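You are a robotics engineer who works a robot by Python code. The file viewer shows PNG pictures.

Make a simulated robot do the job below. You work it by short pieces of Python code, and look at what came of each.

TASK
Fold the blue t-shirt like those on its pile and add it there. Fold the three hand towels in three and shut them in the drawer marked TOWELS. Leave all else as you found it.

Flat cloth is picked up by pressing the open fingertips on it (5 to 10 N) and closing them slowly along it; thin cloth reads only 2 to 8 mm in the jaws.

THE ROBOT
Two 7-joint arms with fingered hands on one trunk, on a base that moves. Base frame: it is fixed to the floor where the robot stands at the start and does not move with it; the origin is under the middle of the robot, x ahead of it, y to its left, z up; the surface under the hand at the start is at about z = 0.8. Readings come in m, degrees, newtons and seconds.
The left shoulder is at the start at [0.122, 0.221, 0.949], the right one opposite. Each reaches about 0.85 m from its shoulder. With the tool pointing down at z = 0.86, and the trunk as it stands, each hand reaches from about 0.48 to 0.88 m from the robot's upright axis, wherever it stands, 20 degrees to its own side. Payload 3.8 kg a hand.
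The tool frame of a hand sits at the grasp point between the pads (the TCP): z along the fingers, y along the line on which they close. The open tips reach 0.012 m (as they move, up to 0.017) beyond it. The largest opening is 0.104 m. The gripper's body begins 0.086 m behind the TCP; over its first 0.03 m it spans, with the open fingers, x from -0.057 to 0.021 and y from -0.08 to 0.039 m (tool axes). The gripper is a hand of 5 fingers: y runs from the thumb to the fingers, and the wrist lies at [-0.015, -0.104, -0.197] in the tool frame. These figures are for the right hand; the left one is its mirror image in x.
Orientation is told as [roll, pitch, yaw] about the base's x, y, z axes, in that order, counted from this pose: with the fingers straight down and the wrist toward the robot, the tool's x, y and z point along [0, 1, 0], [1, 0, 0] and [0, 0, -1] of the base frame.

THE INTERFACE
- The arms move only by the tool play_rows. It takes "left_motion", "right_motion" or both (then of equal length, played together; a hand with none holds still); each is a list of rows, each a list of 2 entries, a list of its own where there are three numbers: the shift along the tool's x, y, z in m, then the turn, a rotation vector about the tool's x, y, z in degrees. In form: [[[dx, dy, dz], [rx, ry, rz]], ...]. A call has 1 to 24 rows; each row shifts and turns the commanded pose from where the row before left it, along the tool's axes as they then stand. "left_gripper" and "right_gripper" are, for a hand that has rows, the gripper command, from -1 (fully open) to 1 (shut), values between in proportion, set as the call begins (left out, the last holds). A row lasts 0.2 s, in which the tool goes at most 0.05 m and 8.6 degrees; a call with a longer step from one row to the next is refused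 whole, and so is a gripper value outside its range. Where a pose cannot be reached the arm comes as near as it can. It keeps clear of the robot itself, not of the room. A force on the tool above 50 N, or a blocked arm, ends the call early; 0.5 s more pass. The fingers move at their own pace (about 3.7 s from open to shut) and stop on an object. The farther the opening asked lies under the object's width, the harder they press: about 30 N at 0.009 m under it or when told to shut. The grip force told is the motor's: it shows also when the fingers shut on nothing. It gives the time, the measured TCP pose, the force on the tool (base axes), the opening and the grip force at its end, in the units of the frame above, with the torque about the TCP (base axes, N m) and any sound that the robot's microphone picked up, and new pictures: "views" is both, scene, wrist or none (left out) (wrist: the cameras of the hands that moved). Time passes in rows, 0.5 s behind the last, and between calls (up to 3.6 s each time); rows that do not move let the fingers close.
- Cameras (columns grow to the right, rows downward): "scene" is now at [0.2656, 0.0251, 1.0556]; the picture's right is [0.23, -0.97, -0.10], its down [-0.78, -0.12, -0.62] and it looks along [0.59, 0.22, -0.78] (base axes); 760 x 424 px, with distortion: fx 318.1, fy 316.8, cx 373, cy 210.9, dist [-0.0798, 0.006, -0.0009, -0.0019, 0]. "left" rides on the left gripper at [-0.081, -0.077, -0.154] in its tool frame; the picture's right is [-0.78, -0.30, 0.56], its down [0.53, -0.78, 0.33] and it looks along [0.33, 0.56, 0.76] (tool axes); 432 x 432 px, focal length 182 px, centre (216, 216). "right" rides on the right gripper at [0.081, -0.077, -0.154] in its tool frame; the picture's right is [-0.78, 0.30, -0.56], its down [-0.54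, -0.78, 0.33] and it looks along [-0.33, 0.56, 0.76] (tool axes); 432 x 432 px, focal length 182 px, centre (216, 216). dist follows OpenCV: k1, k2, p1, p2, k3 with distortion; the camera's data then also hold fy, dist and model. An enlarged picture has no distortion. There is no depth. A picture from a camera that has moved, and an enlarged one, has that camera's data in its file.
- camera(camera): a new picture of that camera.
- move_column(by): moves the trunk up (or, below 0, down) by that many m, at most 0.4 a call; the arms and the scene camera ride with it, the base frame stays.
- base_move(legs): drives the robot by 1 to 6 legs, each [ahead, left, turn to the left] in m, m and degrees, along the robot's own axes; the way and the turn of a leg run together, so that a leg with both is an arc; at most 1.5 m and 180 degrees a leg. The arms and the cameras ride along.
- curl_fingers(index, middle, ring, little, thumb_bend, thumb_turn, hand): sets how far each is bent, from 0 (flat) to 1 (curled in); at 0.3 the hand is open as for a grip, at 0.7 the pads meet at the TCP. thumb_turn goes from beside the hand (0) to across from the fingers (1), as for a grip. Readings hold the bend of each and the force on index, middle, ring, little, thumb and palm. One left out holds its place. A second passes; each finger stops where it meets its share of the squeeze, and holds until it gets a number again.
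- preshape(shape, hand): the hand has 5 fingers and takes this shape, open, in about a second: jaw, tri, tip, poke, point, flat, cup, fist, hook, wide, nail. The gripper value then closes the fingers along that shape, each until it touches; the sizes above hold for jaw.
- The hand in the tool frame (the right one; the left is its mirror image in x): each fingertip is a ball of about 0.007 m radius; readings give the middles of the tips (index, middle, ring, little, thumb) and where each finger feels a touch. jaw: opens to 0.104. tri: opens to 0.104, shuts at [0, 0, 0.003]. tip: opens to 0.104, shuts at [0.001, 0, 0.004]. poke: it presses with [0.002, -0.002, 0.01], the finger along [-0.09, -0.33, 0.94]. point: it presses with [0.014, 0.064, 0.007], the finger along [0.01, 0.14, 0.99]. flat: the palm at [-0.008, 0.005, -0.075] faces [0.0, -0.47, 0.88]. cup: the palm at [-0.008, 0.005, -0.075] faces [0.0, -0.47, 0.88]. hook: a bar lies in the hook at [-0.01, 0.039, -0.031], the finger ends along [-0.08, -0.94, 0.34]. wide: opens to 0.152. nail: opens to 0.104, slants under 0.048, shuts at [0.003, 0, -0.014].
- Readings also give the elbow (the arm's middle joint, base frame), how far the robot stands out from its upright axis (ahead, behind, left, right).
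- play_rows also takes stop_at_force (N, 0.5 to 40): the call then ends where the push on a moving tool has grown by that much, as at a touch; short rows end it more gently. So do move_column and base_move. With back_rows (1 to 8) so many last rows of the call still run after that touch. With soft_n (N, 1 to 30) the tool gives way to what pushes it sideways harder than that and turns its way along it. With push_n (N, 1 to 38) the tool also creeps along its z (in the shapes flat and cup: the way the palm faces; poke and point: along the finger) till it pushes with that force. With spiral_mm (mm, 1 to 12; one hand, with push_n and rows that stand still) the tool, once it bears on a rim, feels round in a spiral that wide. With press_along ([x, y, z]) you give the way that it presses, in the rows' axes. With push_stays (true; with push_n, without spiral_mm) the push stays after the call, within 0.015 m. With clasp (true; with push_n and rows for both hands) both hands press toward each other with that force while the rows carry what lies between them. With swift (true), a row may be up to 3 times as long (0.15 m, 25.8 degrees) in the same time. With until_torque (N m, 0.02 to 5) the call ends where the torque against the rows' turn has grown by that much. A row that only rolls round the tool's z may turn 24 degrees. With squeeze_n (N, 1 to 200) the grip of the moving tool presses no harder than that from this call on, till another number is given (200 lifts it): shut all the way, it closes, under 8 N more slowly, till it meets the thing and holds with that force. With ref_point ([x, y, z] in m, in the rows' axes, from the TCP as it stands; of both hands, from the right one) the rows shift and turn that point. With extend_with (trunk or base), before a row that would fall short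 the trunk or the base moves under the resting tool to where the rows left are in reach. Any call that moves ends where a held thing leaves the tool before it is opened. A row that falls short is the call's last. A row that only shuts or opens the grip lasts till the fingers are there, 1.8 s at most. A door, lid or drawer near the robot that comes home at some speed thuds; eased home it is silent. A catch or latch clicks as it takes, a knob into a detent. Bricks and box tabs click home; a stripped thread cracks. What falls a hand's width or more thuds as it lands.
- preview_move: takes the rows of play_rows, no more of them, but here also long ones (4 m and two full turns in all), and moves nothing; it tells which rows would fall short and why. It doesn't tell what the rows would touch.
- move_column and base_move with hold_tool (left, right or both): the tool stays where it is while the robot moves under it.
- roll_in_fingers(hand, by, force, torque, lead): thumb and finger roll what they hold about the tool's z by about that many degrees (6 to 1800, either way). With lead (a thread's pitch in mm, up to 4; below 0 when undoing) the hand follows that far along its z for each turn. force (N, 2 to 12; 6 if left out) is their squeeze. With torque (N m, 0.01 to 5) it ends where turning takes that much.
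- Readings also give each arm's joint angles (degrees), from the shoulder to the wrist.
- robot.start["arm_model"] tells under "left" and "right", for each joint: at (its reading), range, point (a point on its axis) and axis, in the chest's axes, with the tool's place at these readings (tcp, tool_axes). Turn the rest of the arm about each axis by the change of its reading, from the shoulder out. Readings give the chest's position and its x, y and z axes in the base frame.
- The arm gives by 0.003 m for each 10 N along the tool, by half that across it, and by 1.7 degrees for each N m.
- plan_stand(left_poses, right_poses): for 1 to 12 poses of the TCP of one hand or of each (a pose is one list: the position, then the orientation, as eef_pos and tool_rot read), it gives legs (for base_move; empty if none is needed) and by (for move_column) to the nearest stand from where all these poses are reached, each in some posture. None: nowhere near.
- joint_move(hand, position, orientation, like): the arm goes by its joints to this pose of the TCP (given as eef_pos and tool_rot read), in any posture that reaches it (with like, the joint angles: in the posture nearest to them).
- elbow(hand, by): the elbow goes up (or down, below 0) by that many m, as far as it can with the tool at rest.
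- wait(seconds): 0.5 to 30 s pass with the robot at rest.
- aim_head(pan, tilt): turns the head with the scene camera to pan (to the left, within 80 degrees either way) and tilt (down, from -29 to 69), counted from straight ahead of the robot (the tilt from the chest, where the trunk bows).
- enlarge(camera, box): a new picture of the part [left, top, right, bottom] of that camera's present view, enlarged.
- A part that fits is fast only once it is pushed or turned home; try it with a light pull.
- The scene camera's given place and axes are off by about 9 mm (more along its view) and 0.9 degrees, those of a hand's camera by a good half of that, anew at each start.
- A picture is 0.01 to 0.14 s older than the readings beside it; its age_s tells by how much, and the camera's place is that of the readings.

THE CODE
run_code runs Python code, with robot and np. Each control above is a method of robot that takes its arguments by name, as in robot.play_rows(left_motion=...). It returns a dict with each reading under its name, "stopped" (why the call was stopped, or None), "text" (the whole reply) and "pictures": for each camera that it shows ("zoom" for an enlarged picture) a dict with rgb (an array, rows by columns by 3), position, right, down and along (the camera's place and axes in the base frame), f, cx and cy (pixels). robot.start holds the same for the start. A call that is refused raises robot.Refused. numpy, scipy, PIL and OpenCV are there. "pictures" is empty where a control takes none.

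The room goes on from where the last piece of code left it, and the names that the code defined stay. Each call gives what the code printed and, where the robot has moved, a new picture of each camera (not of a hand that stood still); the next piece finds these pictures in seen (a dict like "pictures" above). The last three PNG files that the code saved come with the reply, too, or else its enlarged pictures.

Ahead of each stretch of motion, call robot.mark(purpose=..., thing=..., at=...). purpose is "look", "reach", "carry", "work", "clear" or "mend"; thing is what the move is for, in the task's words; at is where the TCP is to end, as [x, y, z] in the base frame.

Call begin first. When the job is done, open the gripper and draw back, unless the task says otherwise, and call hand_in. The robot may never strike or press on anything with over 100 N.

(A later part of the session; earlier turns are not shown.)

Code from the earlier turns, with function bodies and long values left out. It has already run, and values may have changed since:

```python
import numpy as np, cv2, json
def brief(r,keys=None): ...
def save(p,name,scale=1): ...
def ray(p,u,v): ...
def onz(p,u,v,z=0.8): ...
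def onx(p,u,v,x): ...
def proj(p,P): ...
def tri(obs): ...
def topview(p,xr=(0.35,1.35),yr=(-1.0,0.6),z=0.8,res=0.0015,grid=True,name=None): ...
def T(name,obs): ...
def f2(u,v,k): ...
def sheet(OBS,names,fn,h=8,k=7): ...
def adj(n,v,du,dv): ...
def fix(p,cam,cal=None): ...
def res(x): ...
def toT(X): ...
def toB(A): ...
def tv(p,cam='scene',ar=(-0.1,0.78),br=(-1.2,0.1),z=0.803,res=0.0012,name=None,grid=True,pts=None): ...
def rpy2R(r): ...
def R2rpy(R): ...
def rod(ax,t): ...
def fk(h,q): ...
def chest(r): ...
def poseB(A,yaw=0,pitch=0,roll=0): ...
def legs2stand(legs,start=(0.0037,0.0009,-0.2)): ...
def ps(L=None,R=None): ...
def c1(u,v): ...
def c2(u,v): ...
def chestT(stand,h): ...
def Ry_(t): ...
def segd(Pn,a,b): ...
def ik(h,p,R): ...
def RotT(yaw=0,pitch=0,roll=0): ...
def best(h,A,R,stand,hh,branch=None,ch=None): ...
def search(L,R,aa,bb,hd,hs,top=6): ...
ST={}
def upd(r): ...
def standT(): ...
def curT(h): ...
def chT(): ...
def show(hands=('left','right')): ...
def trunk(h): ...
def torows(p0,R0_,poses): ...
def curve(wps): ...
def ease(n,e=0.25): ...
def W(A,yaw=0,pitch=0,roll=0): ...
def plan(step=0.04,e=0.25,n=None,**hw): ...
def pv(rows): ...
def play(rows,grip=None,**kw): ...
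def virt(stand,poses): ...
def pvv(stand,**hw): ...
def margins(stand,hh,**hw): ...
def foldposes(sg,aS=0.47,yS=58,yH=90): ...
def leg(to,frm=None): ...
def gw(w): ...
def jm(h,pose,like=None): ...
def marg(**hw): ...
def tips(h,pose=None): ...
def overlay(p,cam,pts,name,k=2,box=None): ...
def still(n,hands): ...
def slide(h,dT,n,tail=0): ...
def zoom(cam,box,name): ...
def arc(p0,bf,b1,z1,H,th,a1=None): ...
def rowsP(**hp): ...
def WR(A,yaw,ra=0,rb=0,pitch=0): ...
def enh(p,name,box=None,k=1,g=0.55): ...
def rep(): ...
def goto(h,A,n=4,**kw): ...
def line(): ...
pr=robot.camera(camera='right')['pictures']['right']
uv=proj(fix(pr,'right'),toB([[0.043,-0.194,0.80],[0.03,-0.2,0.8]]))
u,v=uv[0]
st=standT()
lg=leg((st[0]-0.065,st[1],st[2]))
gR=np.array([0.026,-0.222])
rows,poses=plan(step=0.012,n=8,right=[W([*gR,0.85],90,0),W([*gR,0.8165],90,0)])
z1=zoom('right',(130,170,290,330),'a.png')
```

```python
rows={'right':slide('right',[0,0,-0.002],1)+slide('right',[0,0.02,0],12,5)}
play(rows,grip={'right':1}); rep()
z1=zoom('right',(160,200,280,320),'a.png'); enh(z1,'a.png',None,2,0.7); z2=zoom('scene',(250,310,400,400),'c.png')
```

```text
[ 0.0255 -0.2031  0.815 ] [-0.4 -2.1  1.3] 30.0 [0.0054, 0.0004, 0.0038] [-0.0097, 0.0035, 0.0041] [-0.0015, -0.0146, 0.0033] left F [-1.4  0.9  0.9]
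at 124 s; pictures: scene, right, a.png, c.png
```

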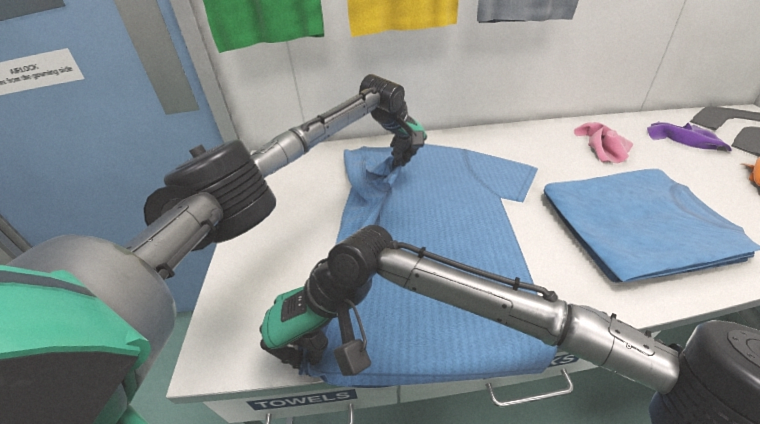

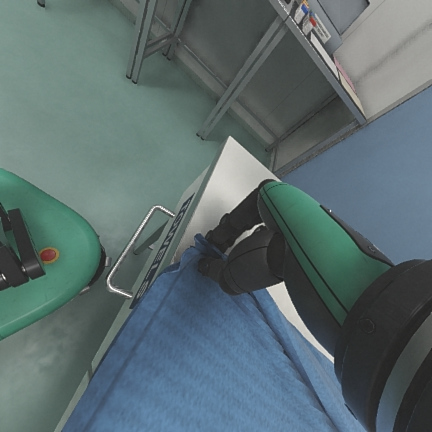

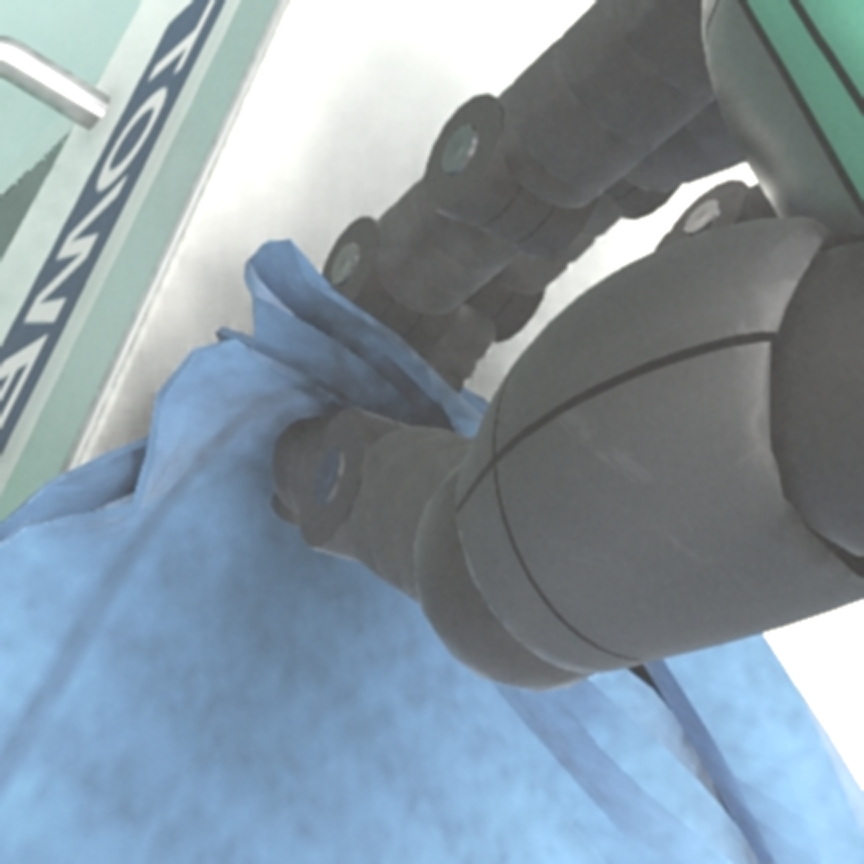

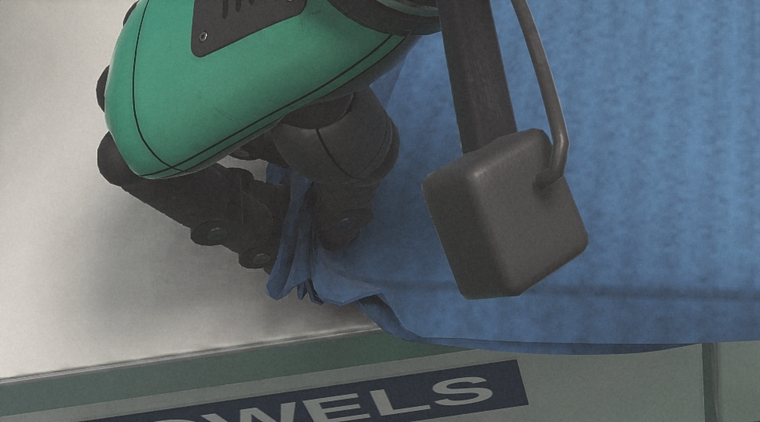

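```python
r=play({'right':slide('right',[-0.012,0,0.003],3,0)},stop_at_force=15); rep(); line()
for i in range(8):
    F=np.linalg.norm(ST['right_contact_force'])
    d=0.009 if F<8 else 0.006
    r=play({'right':slide('right',[-d,0,0],2,0)},stop_at_force=14); rep(); line()
    F=np.linalg.norm(ST['right_contact_force'])
    if r['stopped'] or ST['right_grip_force']<10 or F>30: break
z1=zoom('right',(160,200,280,320),'a.png'); enh(z1,'a.png',None,2,0.7); z2=zoom('scene',(250,330,400,420),'c.png')
```

```text
[ 0.0158 -0.2024  0.8166] [ 4.9 -0.6 -1.2] 30.2 [0.0063, 0.0003, 0.0035] [-0.01, 0.0033, 0.0049] [-0.0015, -0.0146, 0.0033] left F [-1.6  1.   0.7] 
   line through [ 0.0118 -0.2129  0.8052] dir [ 0.96 -0.11 -0.24] |F| 5.1
[ 0.0089 -0.2026  0.8161] [11.   0.3 -3.1] 30.1 [0.0063, 0.0003, 0.0035] [-0.0098, 0.0044, 0.0057] [-0.002, -0.0137, 0.0027] left F [-1.8  1.2  0.8] 
   line through [ 0.0074 -0.2111  0.81  ] dir [ 0.96  0.02 -0.27] |F| 11.4
[ 0.0053 -0.2024  0.8157] [14.1  1.  -4.2] 30.3 [0.0063, 0.0003, 0.0035] [-0.0099, 0.005, 0.0061] [-0.004, -0.0132, 0.0029] left F [-2.   1.4  0.7] 
   line through [ 0.004  -0.2098  0.8097] dir [ 0.96  0.07 -0.28] |F| 14.8
[-0.0003 -0.2028  0.8161] [14.1  2.  -4.5] 30.2 [0.0058, -0.001, 0.0037] [-0.0122, 0.0064, 0.0074] [-0.0081, -0.0121, 0.0021] left F [-2.3  1.2  0.7] 
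   line through [-0.0021 -0.205   0.8094] dir [ 0.94  0.14 -0.3 ] |F| 14.9
[-0.0034 -0.2033  0.8157] [21.9  0.8 -3.7] 30.0 [0.0058, -0.001, 0.0037] [-0.013, 0.0079, 0.0082] [-0.0089, -0.0111, 0.0024] left F [-2.4  1.5  0.6] 
   line through [-0.0045 -0.2041  0.809 ] dir [ 0.99  0.04 -0.17] |F| 22.2
[-0.0074 -0.2037  0.8165] [23.2 -0.2 -2.7] 30.3 [0.0056, -0.0032, 0.0014] [-0.0148, 0.0095, 0.008] [-0.0121, -0.0096, 0.001] left F [-2.7  1.6  0.7] 
   line through [-0.0084 -0.2011  0.8079] dir [ 0.99 -0.01 -0.12] |F| 23.4
[-0.0108 -0.2043  0.8166] [29.5 -0.9 -1.4] 29.6 [0.0051, -0.0057, 0.001] [-0.0139, 0.0098, 0.0089] [-0.0127, -0.0098, 0.0013] left F [-2.8  1.7  0.8] 
   line through [-0.0111 -0.2     0.8067] dir [ 1.   -0.03 -0.05] |F| 29.5
[-0.0156 -0.2045  0.8169] [31.9 -0.7 -1.8] 29.8 [0.0058, -0.0062, 0.0016] [-0.0139, 0.0098, 0.0089] [-0.0146, -0.0069, 0.0] left F [-3.2  2.1  0.6] 
   line through [-0.016  -0.1983  0.8078] dir [ 1.   -0.02 -0.06] |F| 31.9
at 132 s; pictures: scene, right, left, a.png, c.png
```

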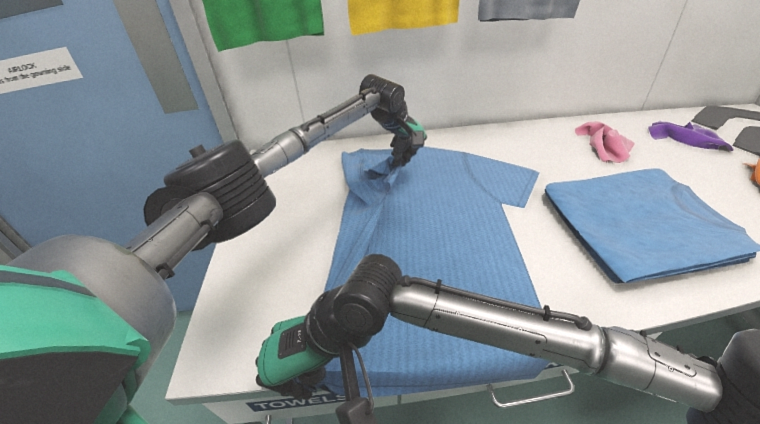

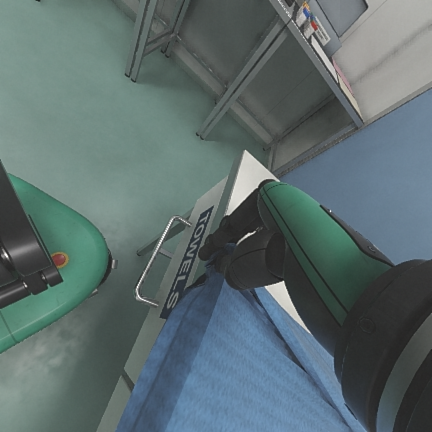

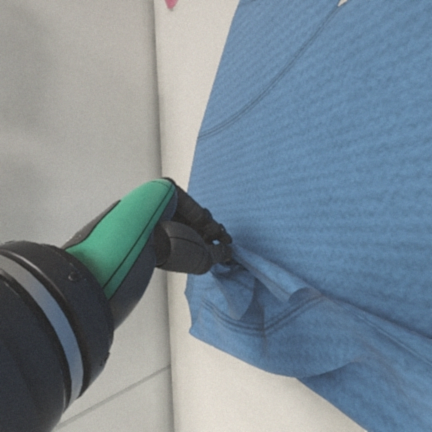

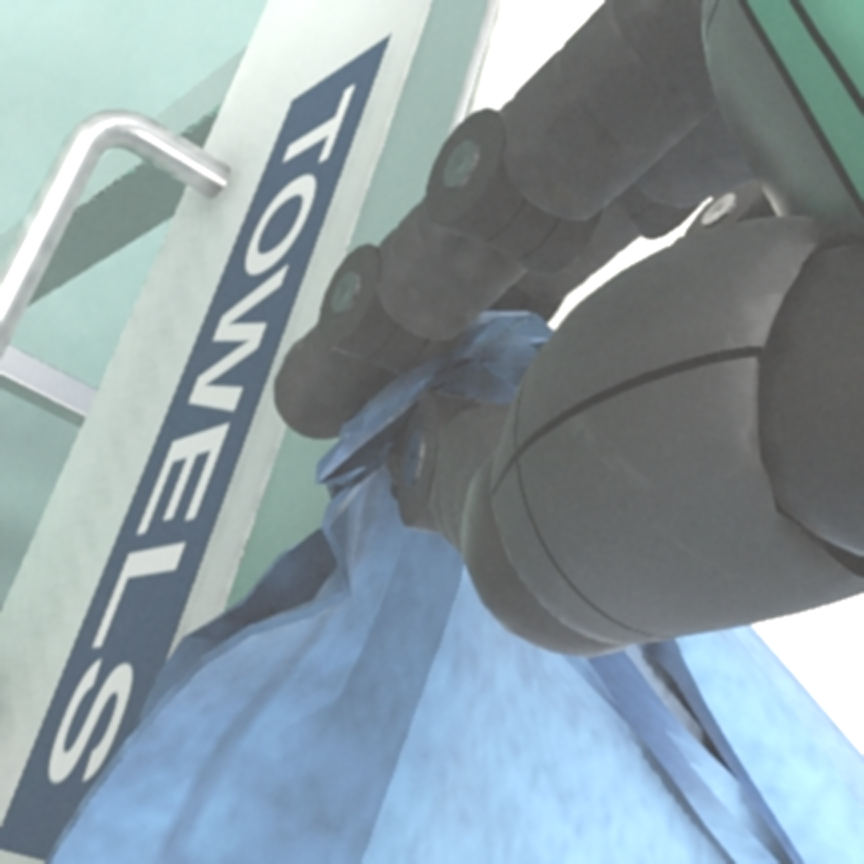

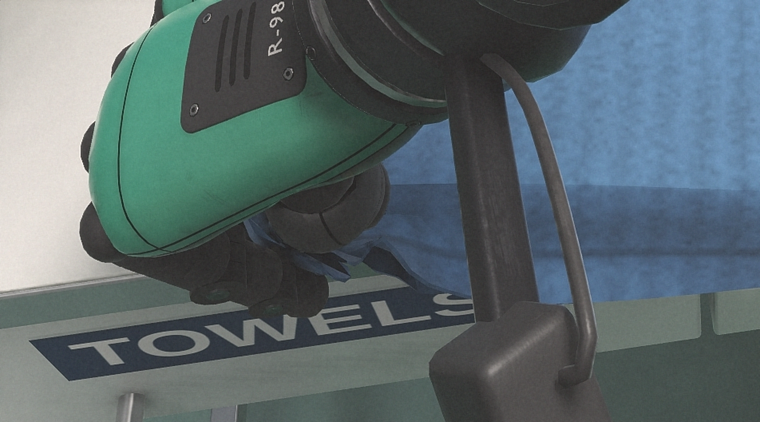

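```python
for i in range(4):
    r=play({'right':slide('right',[-0.005,0,0],2,0)},stop_at_force=12); rep(); line()
    F=np.linalg.norm(ST['right_contact_force'])
    if r['stopped'] or ST['right_grip_force']<10 or F>39 or F<4: break
z1=zoom('right',(160,200,280,320),'a.png'); enh(z1,'a.png',None,2,0.7); z2=zoom('scene',(250,330,400,420),'c.png')
```

```text
[-0.0216 -0.2054  0.817 ] [30.4 -1.3 -3.6] 30.2 [0.0043, -0.01, -0.0009] [-0.0139, 0.0098, 0.0089] [-0.0153, -0.0023, -0.0009] left F [-4.1  2.5  0.6] 
   line through [-0.0223 -0.1969  0.8082] dir [ 0.99 -0.04 -0.12] |F| 30.6
[-0.0288 -0.2039  0.8174] [26.   0.1 -2.3] 30.0 [0.0043, -0.01, -0.0009] [-0.0139, 0.0098, 0.0089] [-0.0143, -0.0008, -0.0026] left F [-4.8  2.6  0.6] 
   line through [-0.0296 -0.1947  0.8085] dir [ 1.    0.   -0.09] |F| 26.1
[-0.0332 -0.2038  0.8171] [27.5 -0.5 -2. ] 30.1 [0.0043, -0.01, -0.0009] [-0.0139, 0.0098, 0.0089] [-0.0143, -0.0008, -0.0026] left F [-5.1  2.8  0.5] 
   line through [-0.0336 -0.1944  0.8087] dir [ 1.   -0.02 -0.07] |F| 27.6
[-0.0378 -0.2038  0.8171] [28.1 -0.7 -1.8] 30.0 [0.0043, -0.01, -0.0009] [-0.0139, 0.0098, 0.0089] [-0.0143, -0.0008, -0.0026] left F [-5.8  2.9  0.6] 
   line through [-0.038  -0.1953  0.8096] dir [ 1.   -0.02 -0.06] |F| 28.2
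at 136 s; pictures: scene, right, a.png, c.png
```

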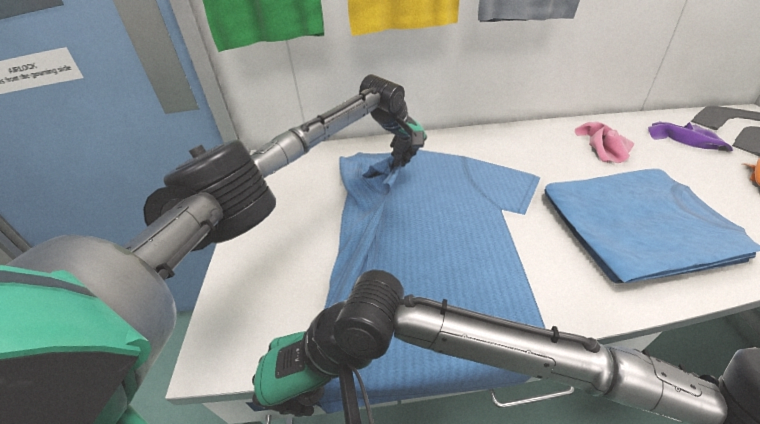

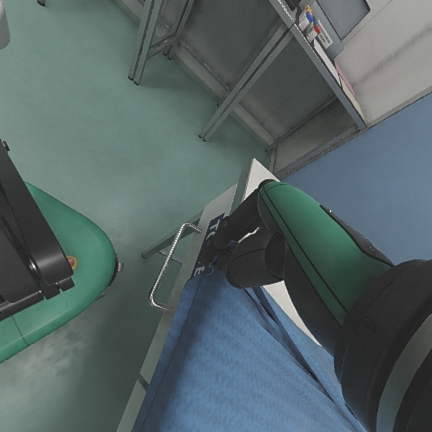

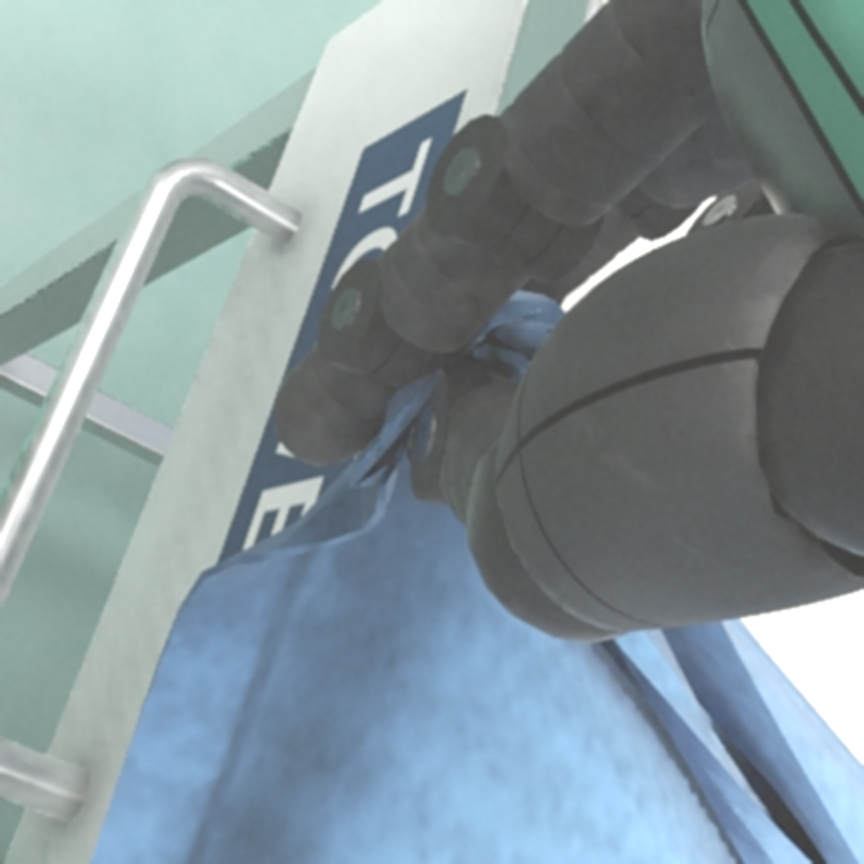

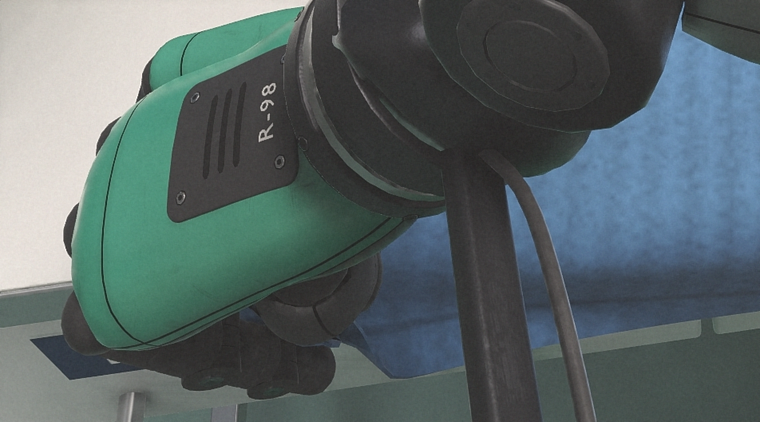

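```python
for i in range(4):
    r=play({'right':slide('right',[-0.009,0,0],3,0),'left':slide('left',[-0.012,0.003,0],3,0)},stop_at_force=12); rep(); line()
    F=np.linalg.norm(ST['right_contact_force'])
    if r['stopped'] or ST['right_grip_force']<10 or F>39 or F<8: break
z1=zoom('right',(160,200,280,320),'a.png'); enh(z1,'a.png',None,2,0.7); z2=zoom('scene',(250,330,400,420),'c.png')
```

```text
[-0.0509 -0.2034  0.8161] [18.7  1.1 -5.8] 29.6 [0.0043, -0.01, -0.0009] [-0.0138, 0.0092, 0.0086] [-0.0143, -0.0008, -0.0026] left F [-5.2  2.7  0.5] 
   line through [-0.052  -0.2017  0.8129] dir [ 0.95  0.06 -0.3 ] |F| 19.6
[-0.0551 -0.2041  0.8152] [29.5  1.9 -8.6] 30.0 [0.0043, -0.01, -0.0009] [-0.0147, 0.0098, 0.0091] [-0.0143, -0.0008, -0.0026] left F [-3.6  2.4  0.7] 
   line through [-0.0563 -0.2005  0.8119] dir [ 0.96  0.06 -0.28] |F| 30.8
[-0.0722 -0.2048  0.8181] [16.6 -2.4 -2.2] 30.0 [0.0043, -0.01, -0.0009] [-0.0143, 0.0085, 0.0089] [-0.0143, -0.0008, -0.0026] left F [-4.6  2.3  0.5] 
   line through [-0.0728 -0.2051  0.8133] dir [ 0.98 -0.14 -0.13] |F| 17.0
[-0.0783 -0.2044  0.8177] [19.6 -2.5 -2. ] 30.1 [0.0044, -0.0103, -0.0008] [-0.0143, 0.0085, 0.0089] [-0.0143, -0.0008, -0.0026] left F [-3.1  2.2  0.8] 
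   line through [-0.0788 -0.2029  0.8106] dir [ 0.99 -0.13 -0.1 ] |F| 19.8
at 142 s; pictures: scene, right, left, a.png, c.png
```

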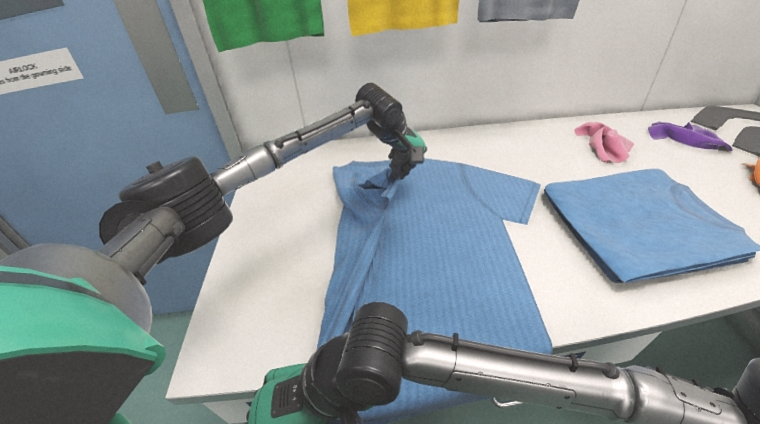

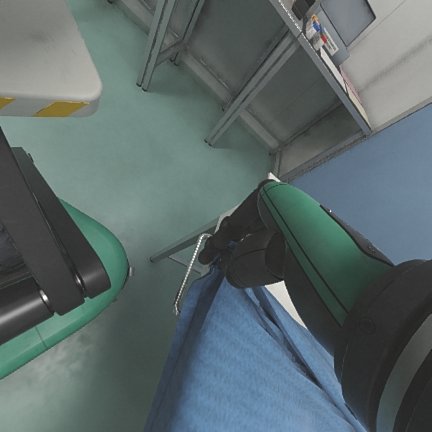

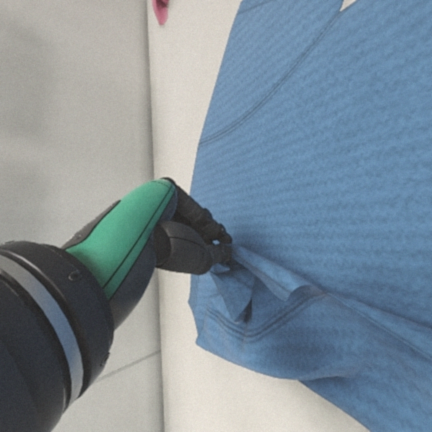

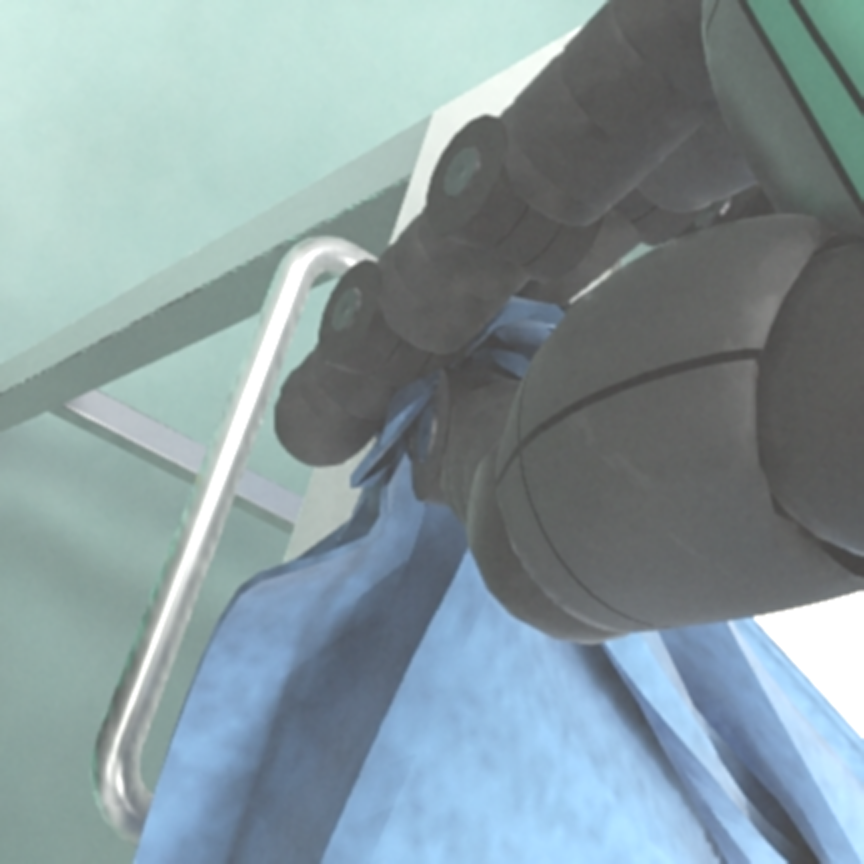

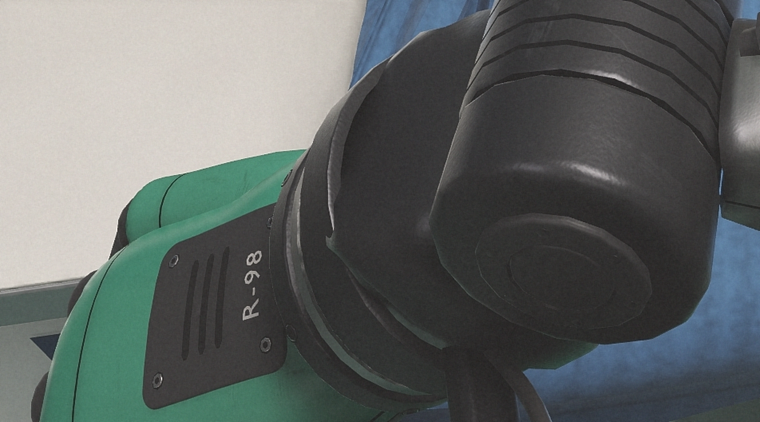

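```python
for d in([0.005,0,0.022],[0.013,0,0.020]):
    r=play({'right':slide('right',d,4,0)},stop_at_force=15); rep(); line()
    if r['stopped'] or ST['right_grip_force']<10: break
z1=zoom('right',(160,200,280,320),'a.png'); enh(z1,'a.png',None,2,0.7); z2=zoom('scene',(250,330,400,420),'c.png')
```

```text
[-0.0739 -0.2049  0.8365] [18.  -2.5 -8.4] 30.7 [0.0044, -0.0103, -0.0008] [-0.0143, 0.0085, 0.0089] [-0.0143, -0.0008, -0.0026] left F [-2.6  1.7  0.7] 
   line through [-0.073  -0.2017  0.8375] dir [ 0.9  -0.13 -0.42] |F| 20.1
[-0.0626 -0.2054  0.853 ] [ 13.4  -1.6 -14.5] 30.0 [0.0044, -0.0103, -0.0008] [-0.0143, 0.0085, 0.0089] [-0.0143, -0.0008, -0.0026] left F [-1.9  1.5  0.8] 
   line through [-0.0561 -0.2018  0.8587] dir [ 0.68 -0.08 -0.73] |F| 19.8
at 145 s; pictures: scene, right, a.png, c.png
```

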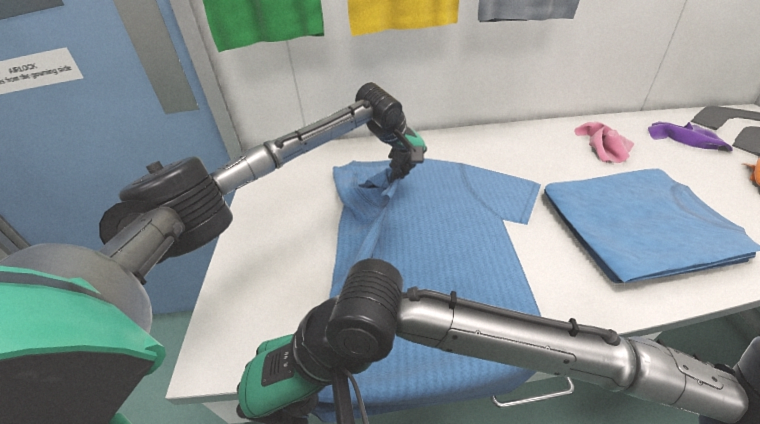

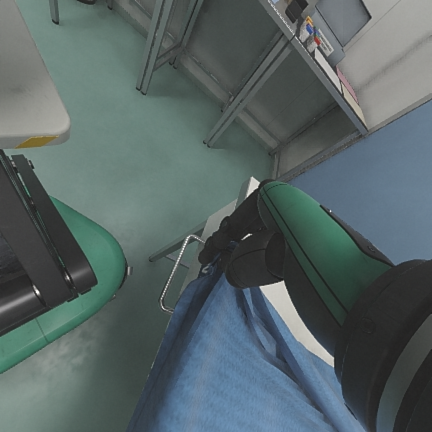

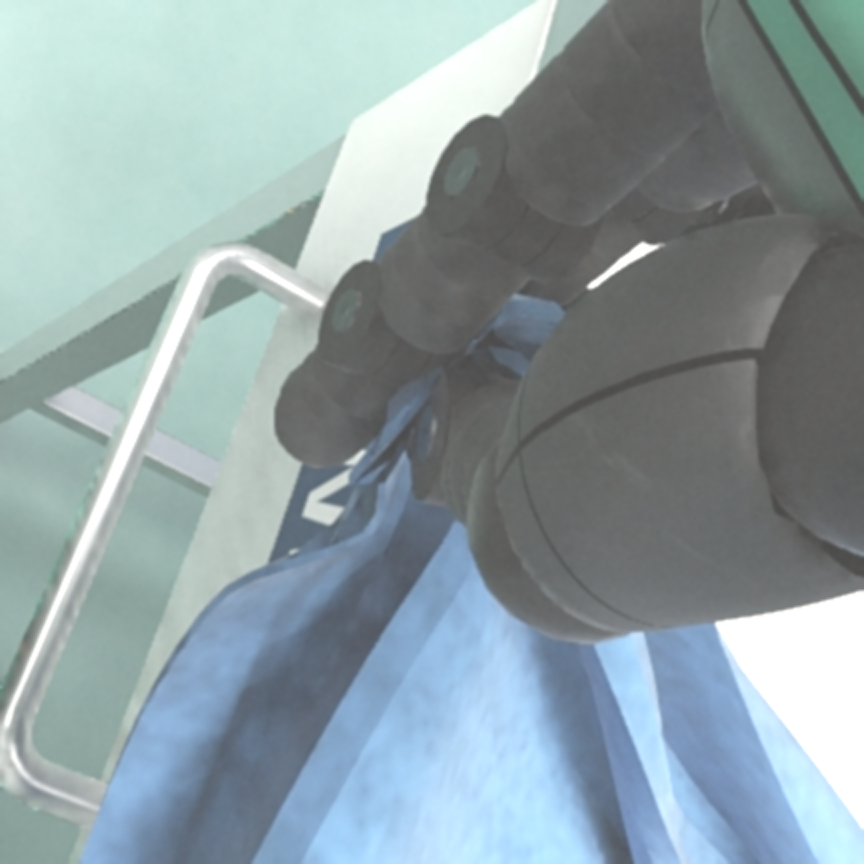

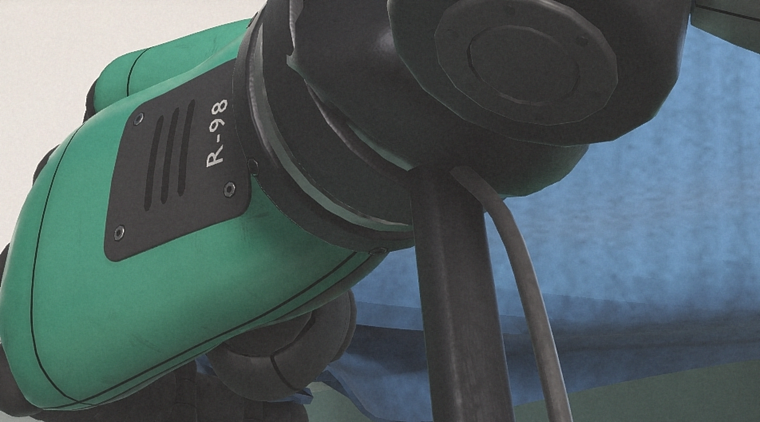

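```python
for d in([-0.013,0,-0.022],[-0.006,0,-0.024],[-0.006,0,-0.002],[-0.006,0,-0.002],[-0.006,0,0],[-0.006,0,0]):
    r=play({'right':slide('right',d,4 if abs(d[2])>0.01 else 2,0)},stop_at_force=15); rep(); line()
    F=np.linalg.norm(ST['right_contact_force'])
    if r['stopped'] or ST['right_grip_force']<10 or F>36 or F<7: break
z1=zoom('right',(160,200,280,320),'a.png'); enh(z1,'a.png',None,2,0.7)
```

```text
[-0.0742 -0.2049  0.8355] [16.4 -2.5 -6.3] 30.3 [0.0047, -0.0113, -0.0025] [-0.0143, 0.0085, 0.0089] [-0.0143, -0.0008, -0.0026] left F [-2.8  1.6  0.9] 
   line through [-0.0744 -0.2036  0.8345] dir [ 0.92 -0.14 -0.35] |F| 17.8
[-0.0794 -0.2039  0.8147] [17.  -2.6  0.5] 30.2 [0.0047, -0.0113, -0.0025] [-0.0143, 0.0085, 0.0089] [-0.0143, -0.0008, -0.0026] left F [-3.5  1.9  0.8] 
   line through [-0.079  -0.2034  0.8025] dir [ 0.99 -0.15  0.03] |F| 17.2
[-0.083  -0.2042  0.8127] [21.6 -3.1  0.5] 30.2 [0.0047, -0.0113, -0.0025] [-0.0143, 0.0085, 0.0089] [-0.0143, -0.0008, -0.0026] left F [-4.   2.2  0.7] 
   line through [-0.0826 -0.2033  0.8016] dir [ 0.99 -0.14  0.02] |F| 21.8
[-0.0873 -0.2052  0.8112] [24.  -2.9 -0.1] 29.7 [0.0047, -0.0113, -0.0025] [-0.0143, 0.0085, 0.0089] [-0.0143, -0.0012, -0.0025] left F [-4.3  2.4  0.5] 
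   line through [-0.0873 -0.2052  0.8025] dir [ 0.99 -0.12 -0.  ] |F| 24.1
[-0.0909 -0.2052  0.8106] [29.  -3.6 -0.4] 29.9 [0.0047, -0.0113, -0.0025] [-0.0143, 0.0085, 0.0089] [-0.0143, -0.0012, -0.0025] left F [-4.6  2.8  0.5] 
   line through [-0.091  -0.2045  0.8016] dir [ 0.99 -0.12 -0.01] |F| 29.2
[-0.0943 -0.2056  0.8107] [33.9 -4.5 -0.7] 29.8 [0.0036, -0.0119, -0.0024] [-0.0143, 0.0085, 0.0089] [-0.0143, -0.0012, -0.0025] left F [-5.6  2.9  0.3] 
   line through [-0.0942 -0.2039  0.803 ] dir [ 0.99 -0.13 -0.02] |F| 34.2
at 152 s; pictures: scene, right, a.png
```

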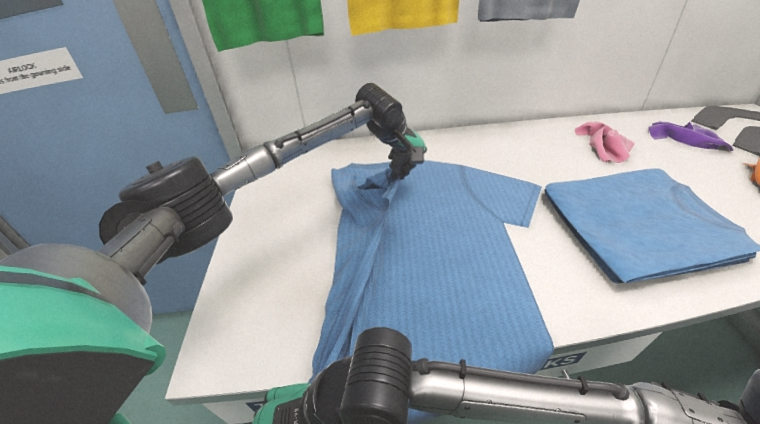

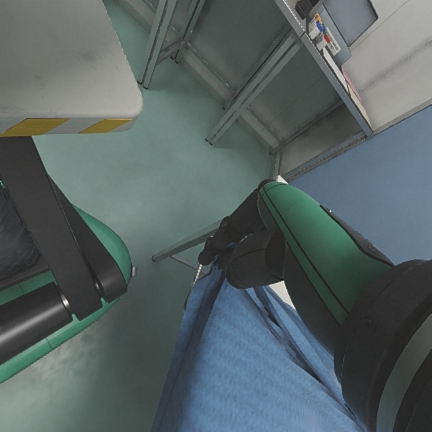

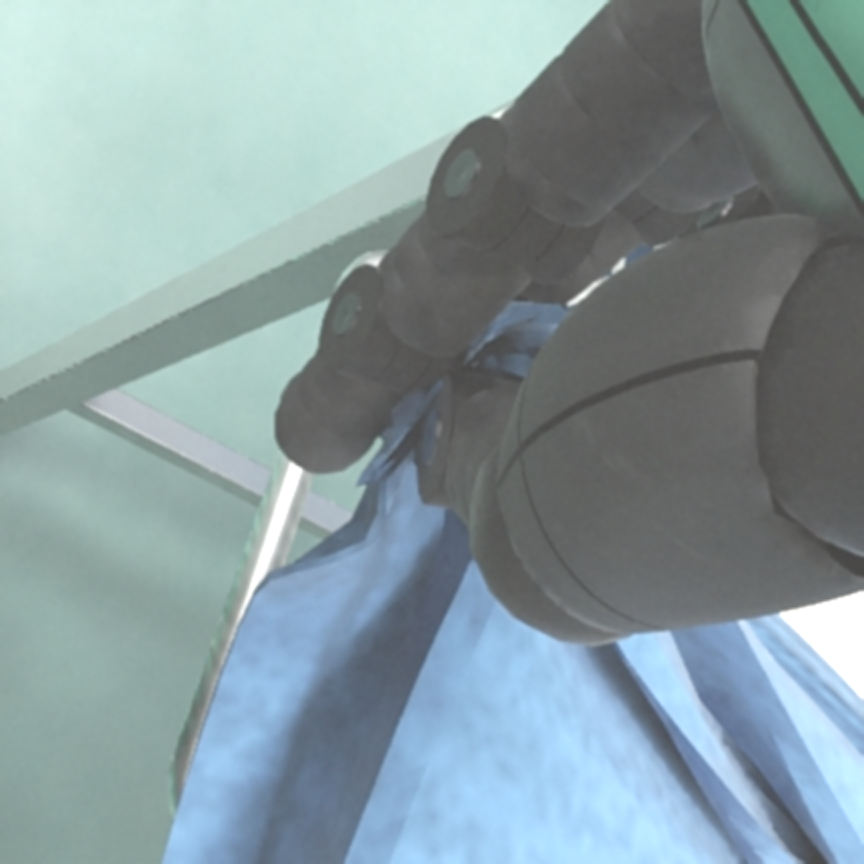

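```python
r=play({'right':slide('right',[0.0,0,-0.012],4,0),'left':slide('left',[-0.025,0.008,0],4,0)},stop_at_force=12); rep(); line()
for d in([-0.005,0,-0.006],[-0.005,0,-0.004],[-0.005,0,0]):
    F=np.linalg.norm(ST['right_contact_force'])
    if r['stopped'] or ST['right_grip_force']<10 or F>39 or F<7: break
    r=play({'right':slide('right',d,2,0)},stop_at_force=12); rep(); line()
z1=zoom('right',(160,200,280,320),'a.png'); enh(z1,'a.png',None,2,0.7)
```

```text
[-0.1114 -0.2021  0.7992] [ 3.9 -1.1  0.2] 29.7 [0.0036, -0.0119, -0.0024] [-0.0139, 0.0092, 0.0077] [-0.0143, -0.0012, -0.0025] left F [-3.8  2.1  0.8] 
   line through [-0.1131 -0.2071  0.8036] dir [ 0.96 -0.27  0.05] |F| 4.0
at 154 s; pictures: scene, right, left, a.png
```

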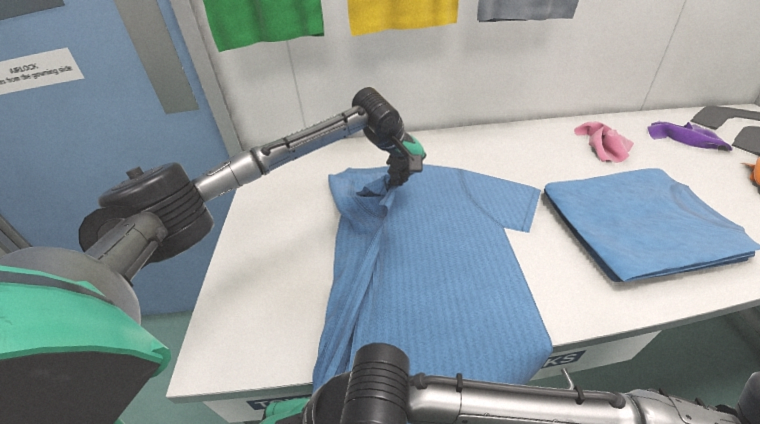

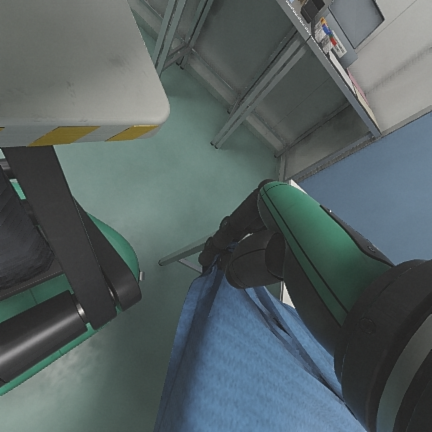

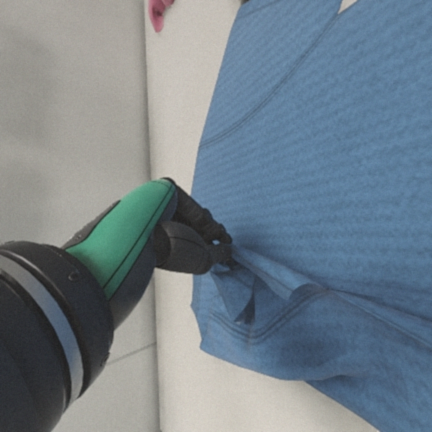

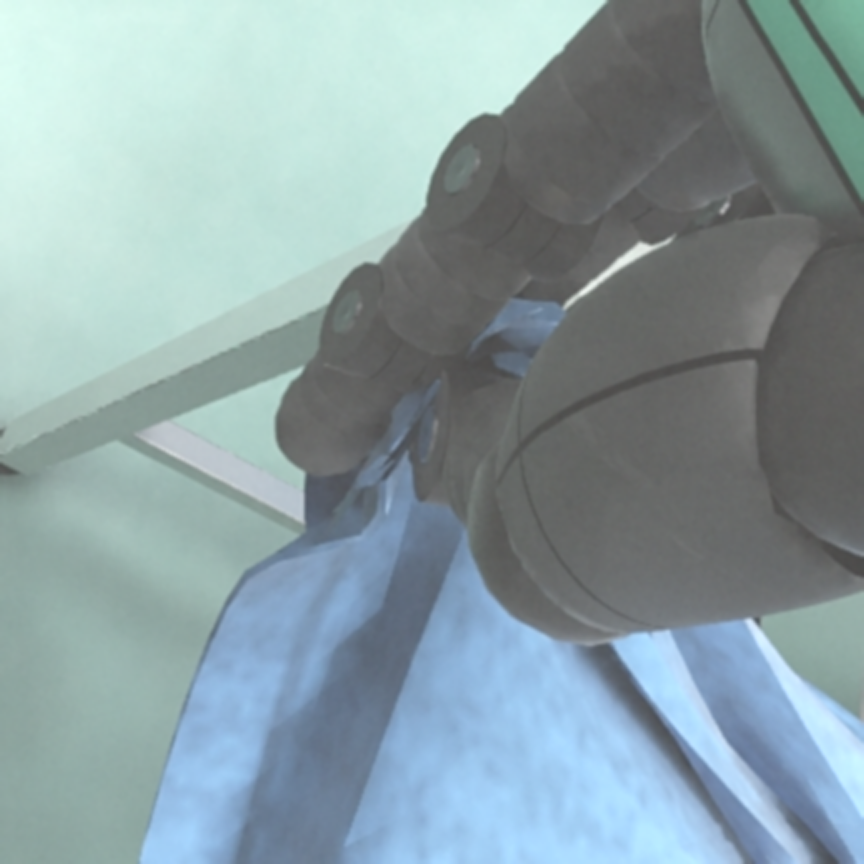

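```python
show()
psn=robot.camera(camera='scene')['pictures']['scene']
tv(psn,name='a.png',br=(-0.9,0.1),ar=(-0.2,0.75),res=0.001)
z=zoom('scene',(300,150,580,400),'b.png')
save(seen['right'],'c.png',2)
```

```text
stopped: None | t 153.4 | stand [ -0.337  -0.28  -35.2  ] trunk [-0.211, 0.245]
left: p [ 0.3817 -0.4071  0.8615] rpy [ 20.3   6.4 -61.7] F [-3.8  2.1  0.8] w 0.0 grip 29.9 ff [0.0, 0.0, 0.1, 0.1, 0.1, 0.1] elbow [ 0.12 -0.08  1.05] q [73, 47, -62, 79, 53, -63, -4]
right: p [-0.1114 -0.2021  0.7992] rpy [-0.1 -0.2 89.9] F [ 3.9 -1.1  0.2] w 0.0 grip 29.7 ff [0.0, 0.0, 0.1, 0.1, 0.1, 0.0] elbow [-0.2  -0.62  0.99] q [70, 2, -97, 113, 70, -58, -16]
at 154 s; pictures: a.png, b.png, c.png
```

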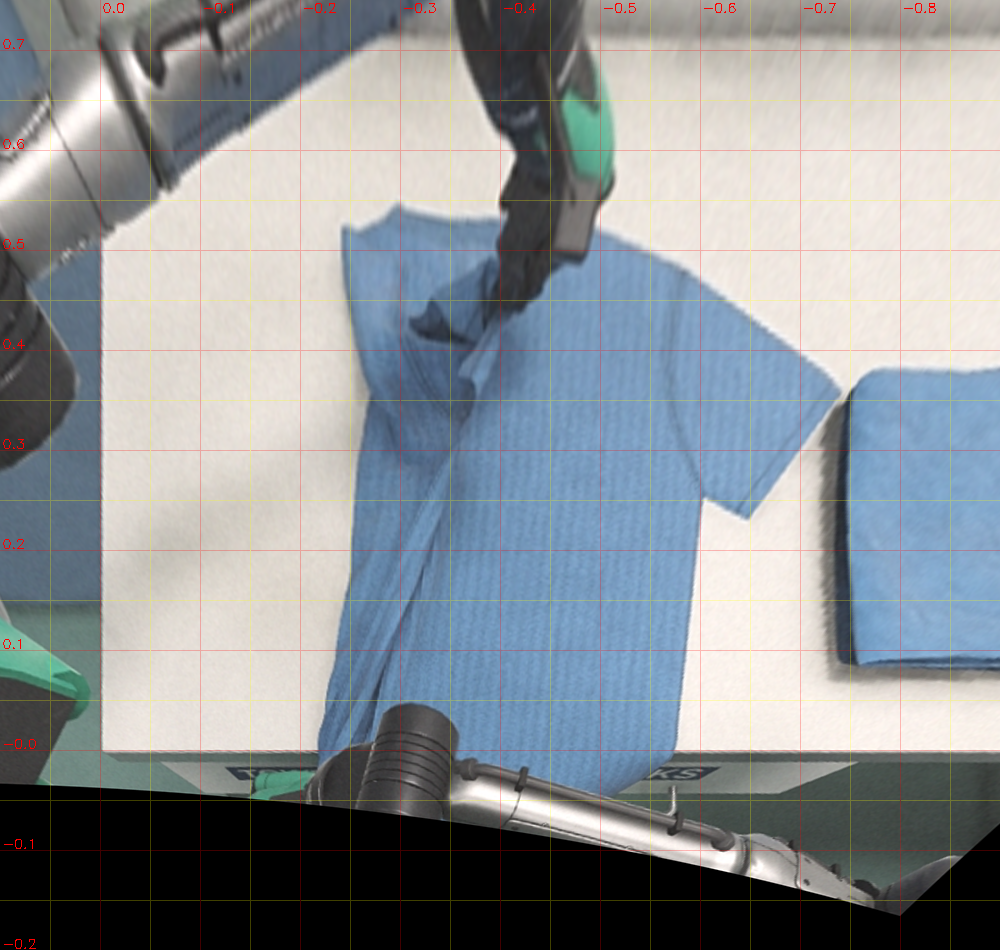

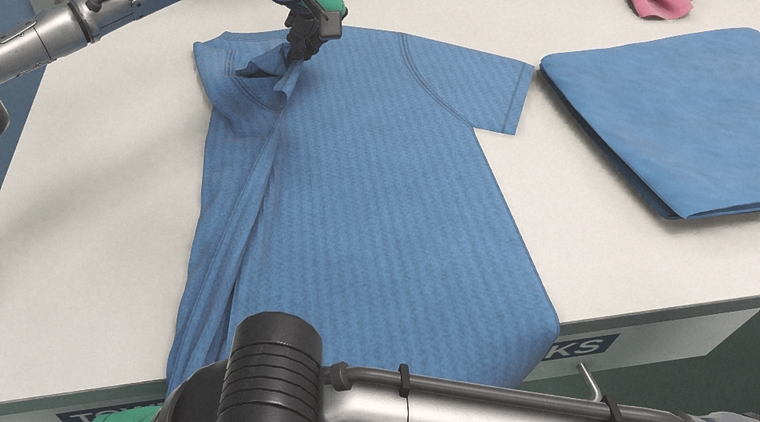

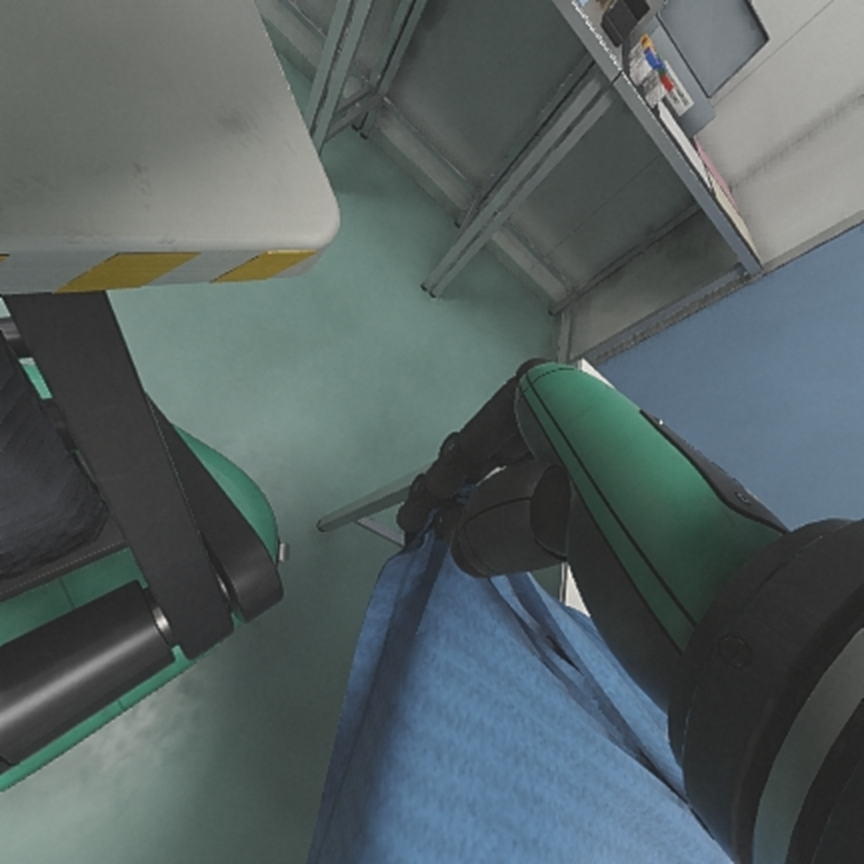

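```python
robot.mark(purpose="mend",thing="the blue t-shirt's left side",at=list(toB([0.378,-0.045,0.826])))
rows,poses=plan(step=0.028,left=[WR([0.372,-0.33,0.925],-63,10,-10),WR([0.368,-0.215,0.955],-63,0,-4),WR([0.372,-0.10,0.905],-63,-4,0),WR([0.376,-0.047,0.828],-63,0,0)],
  right=[W([-0.095,-0.195,0.825],90),W([-0.09,-0.175,0.83],90),W([-0.095,-0.158,0.82],90)])
t=pv(rows)['text']; print(len(rows['left']),t[:200])
print([round(float(np.linalg.norm(a[0]-b[0])),3) for a,b in zip(poses['left'],poses['right'])])
if t.startswith('every'):
    play(rows); show()
```

```text
17 every row is in reach
left fingertips at the last pose, as now bent (base frame): [[0.769, 0.215, 0.823], [0.783, 0.23, 0.824], [0.793, 0.239, 0.827], [0.807, 0.247, 0.84], [0.767, 0.229, 0.824]]
righ
[0.533, 0.527, 0.519, 0.51, 0.5, 0.492, 0.486, 0.481, 0.478, 0.475, 0.473, 0.473, 0.475, 0.477, 0.48, 0.482, 0.484]
stopped: None | t 158.1 | stand [ -0.337  -0.28  -35.2  ] trunk [-0.211, 0.245]
left: p [ 0.3774 -0.0463  0.8279] rpy [  0.    0.  -63.2] F [-0.2 -0.8 -0.1] w 0.0 grip 30.1 ff [0.0, 0.1, 0.1, 0.0, 0.1, 0.0] elbow [0.03 0.09 1.12] q [51, 89, -61, 68, 132, -53, -68]
right: p [-0.0957 -0.1578  0.8202] rpy [ 0.   0.2 90.1] F [ 0.3  0.1 -0.5] w 0.0 grip 30.2 ff [0.0, 0.0, 0.0, 0.0, 0.0, 0.0] elbow [-0.19 -0.57  0.97] q [64, -7, -92, 106, 67, -66, -16]
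at 158 s; pictures: scene, right, left
```

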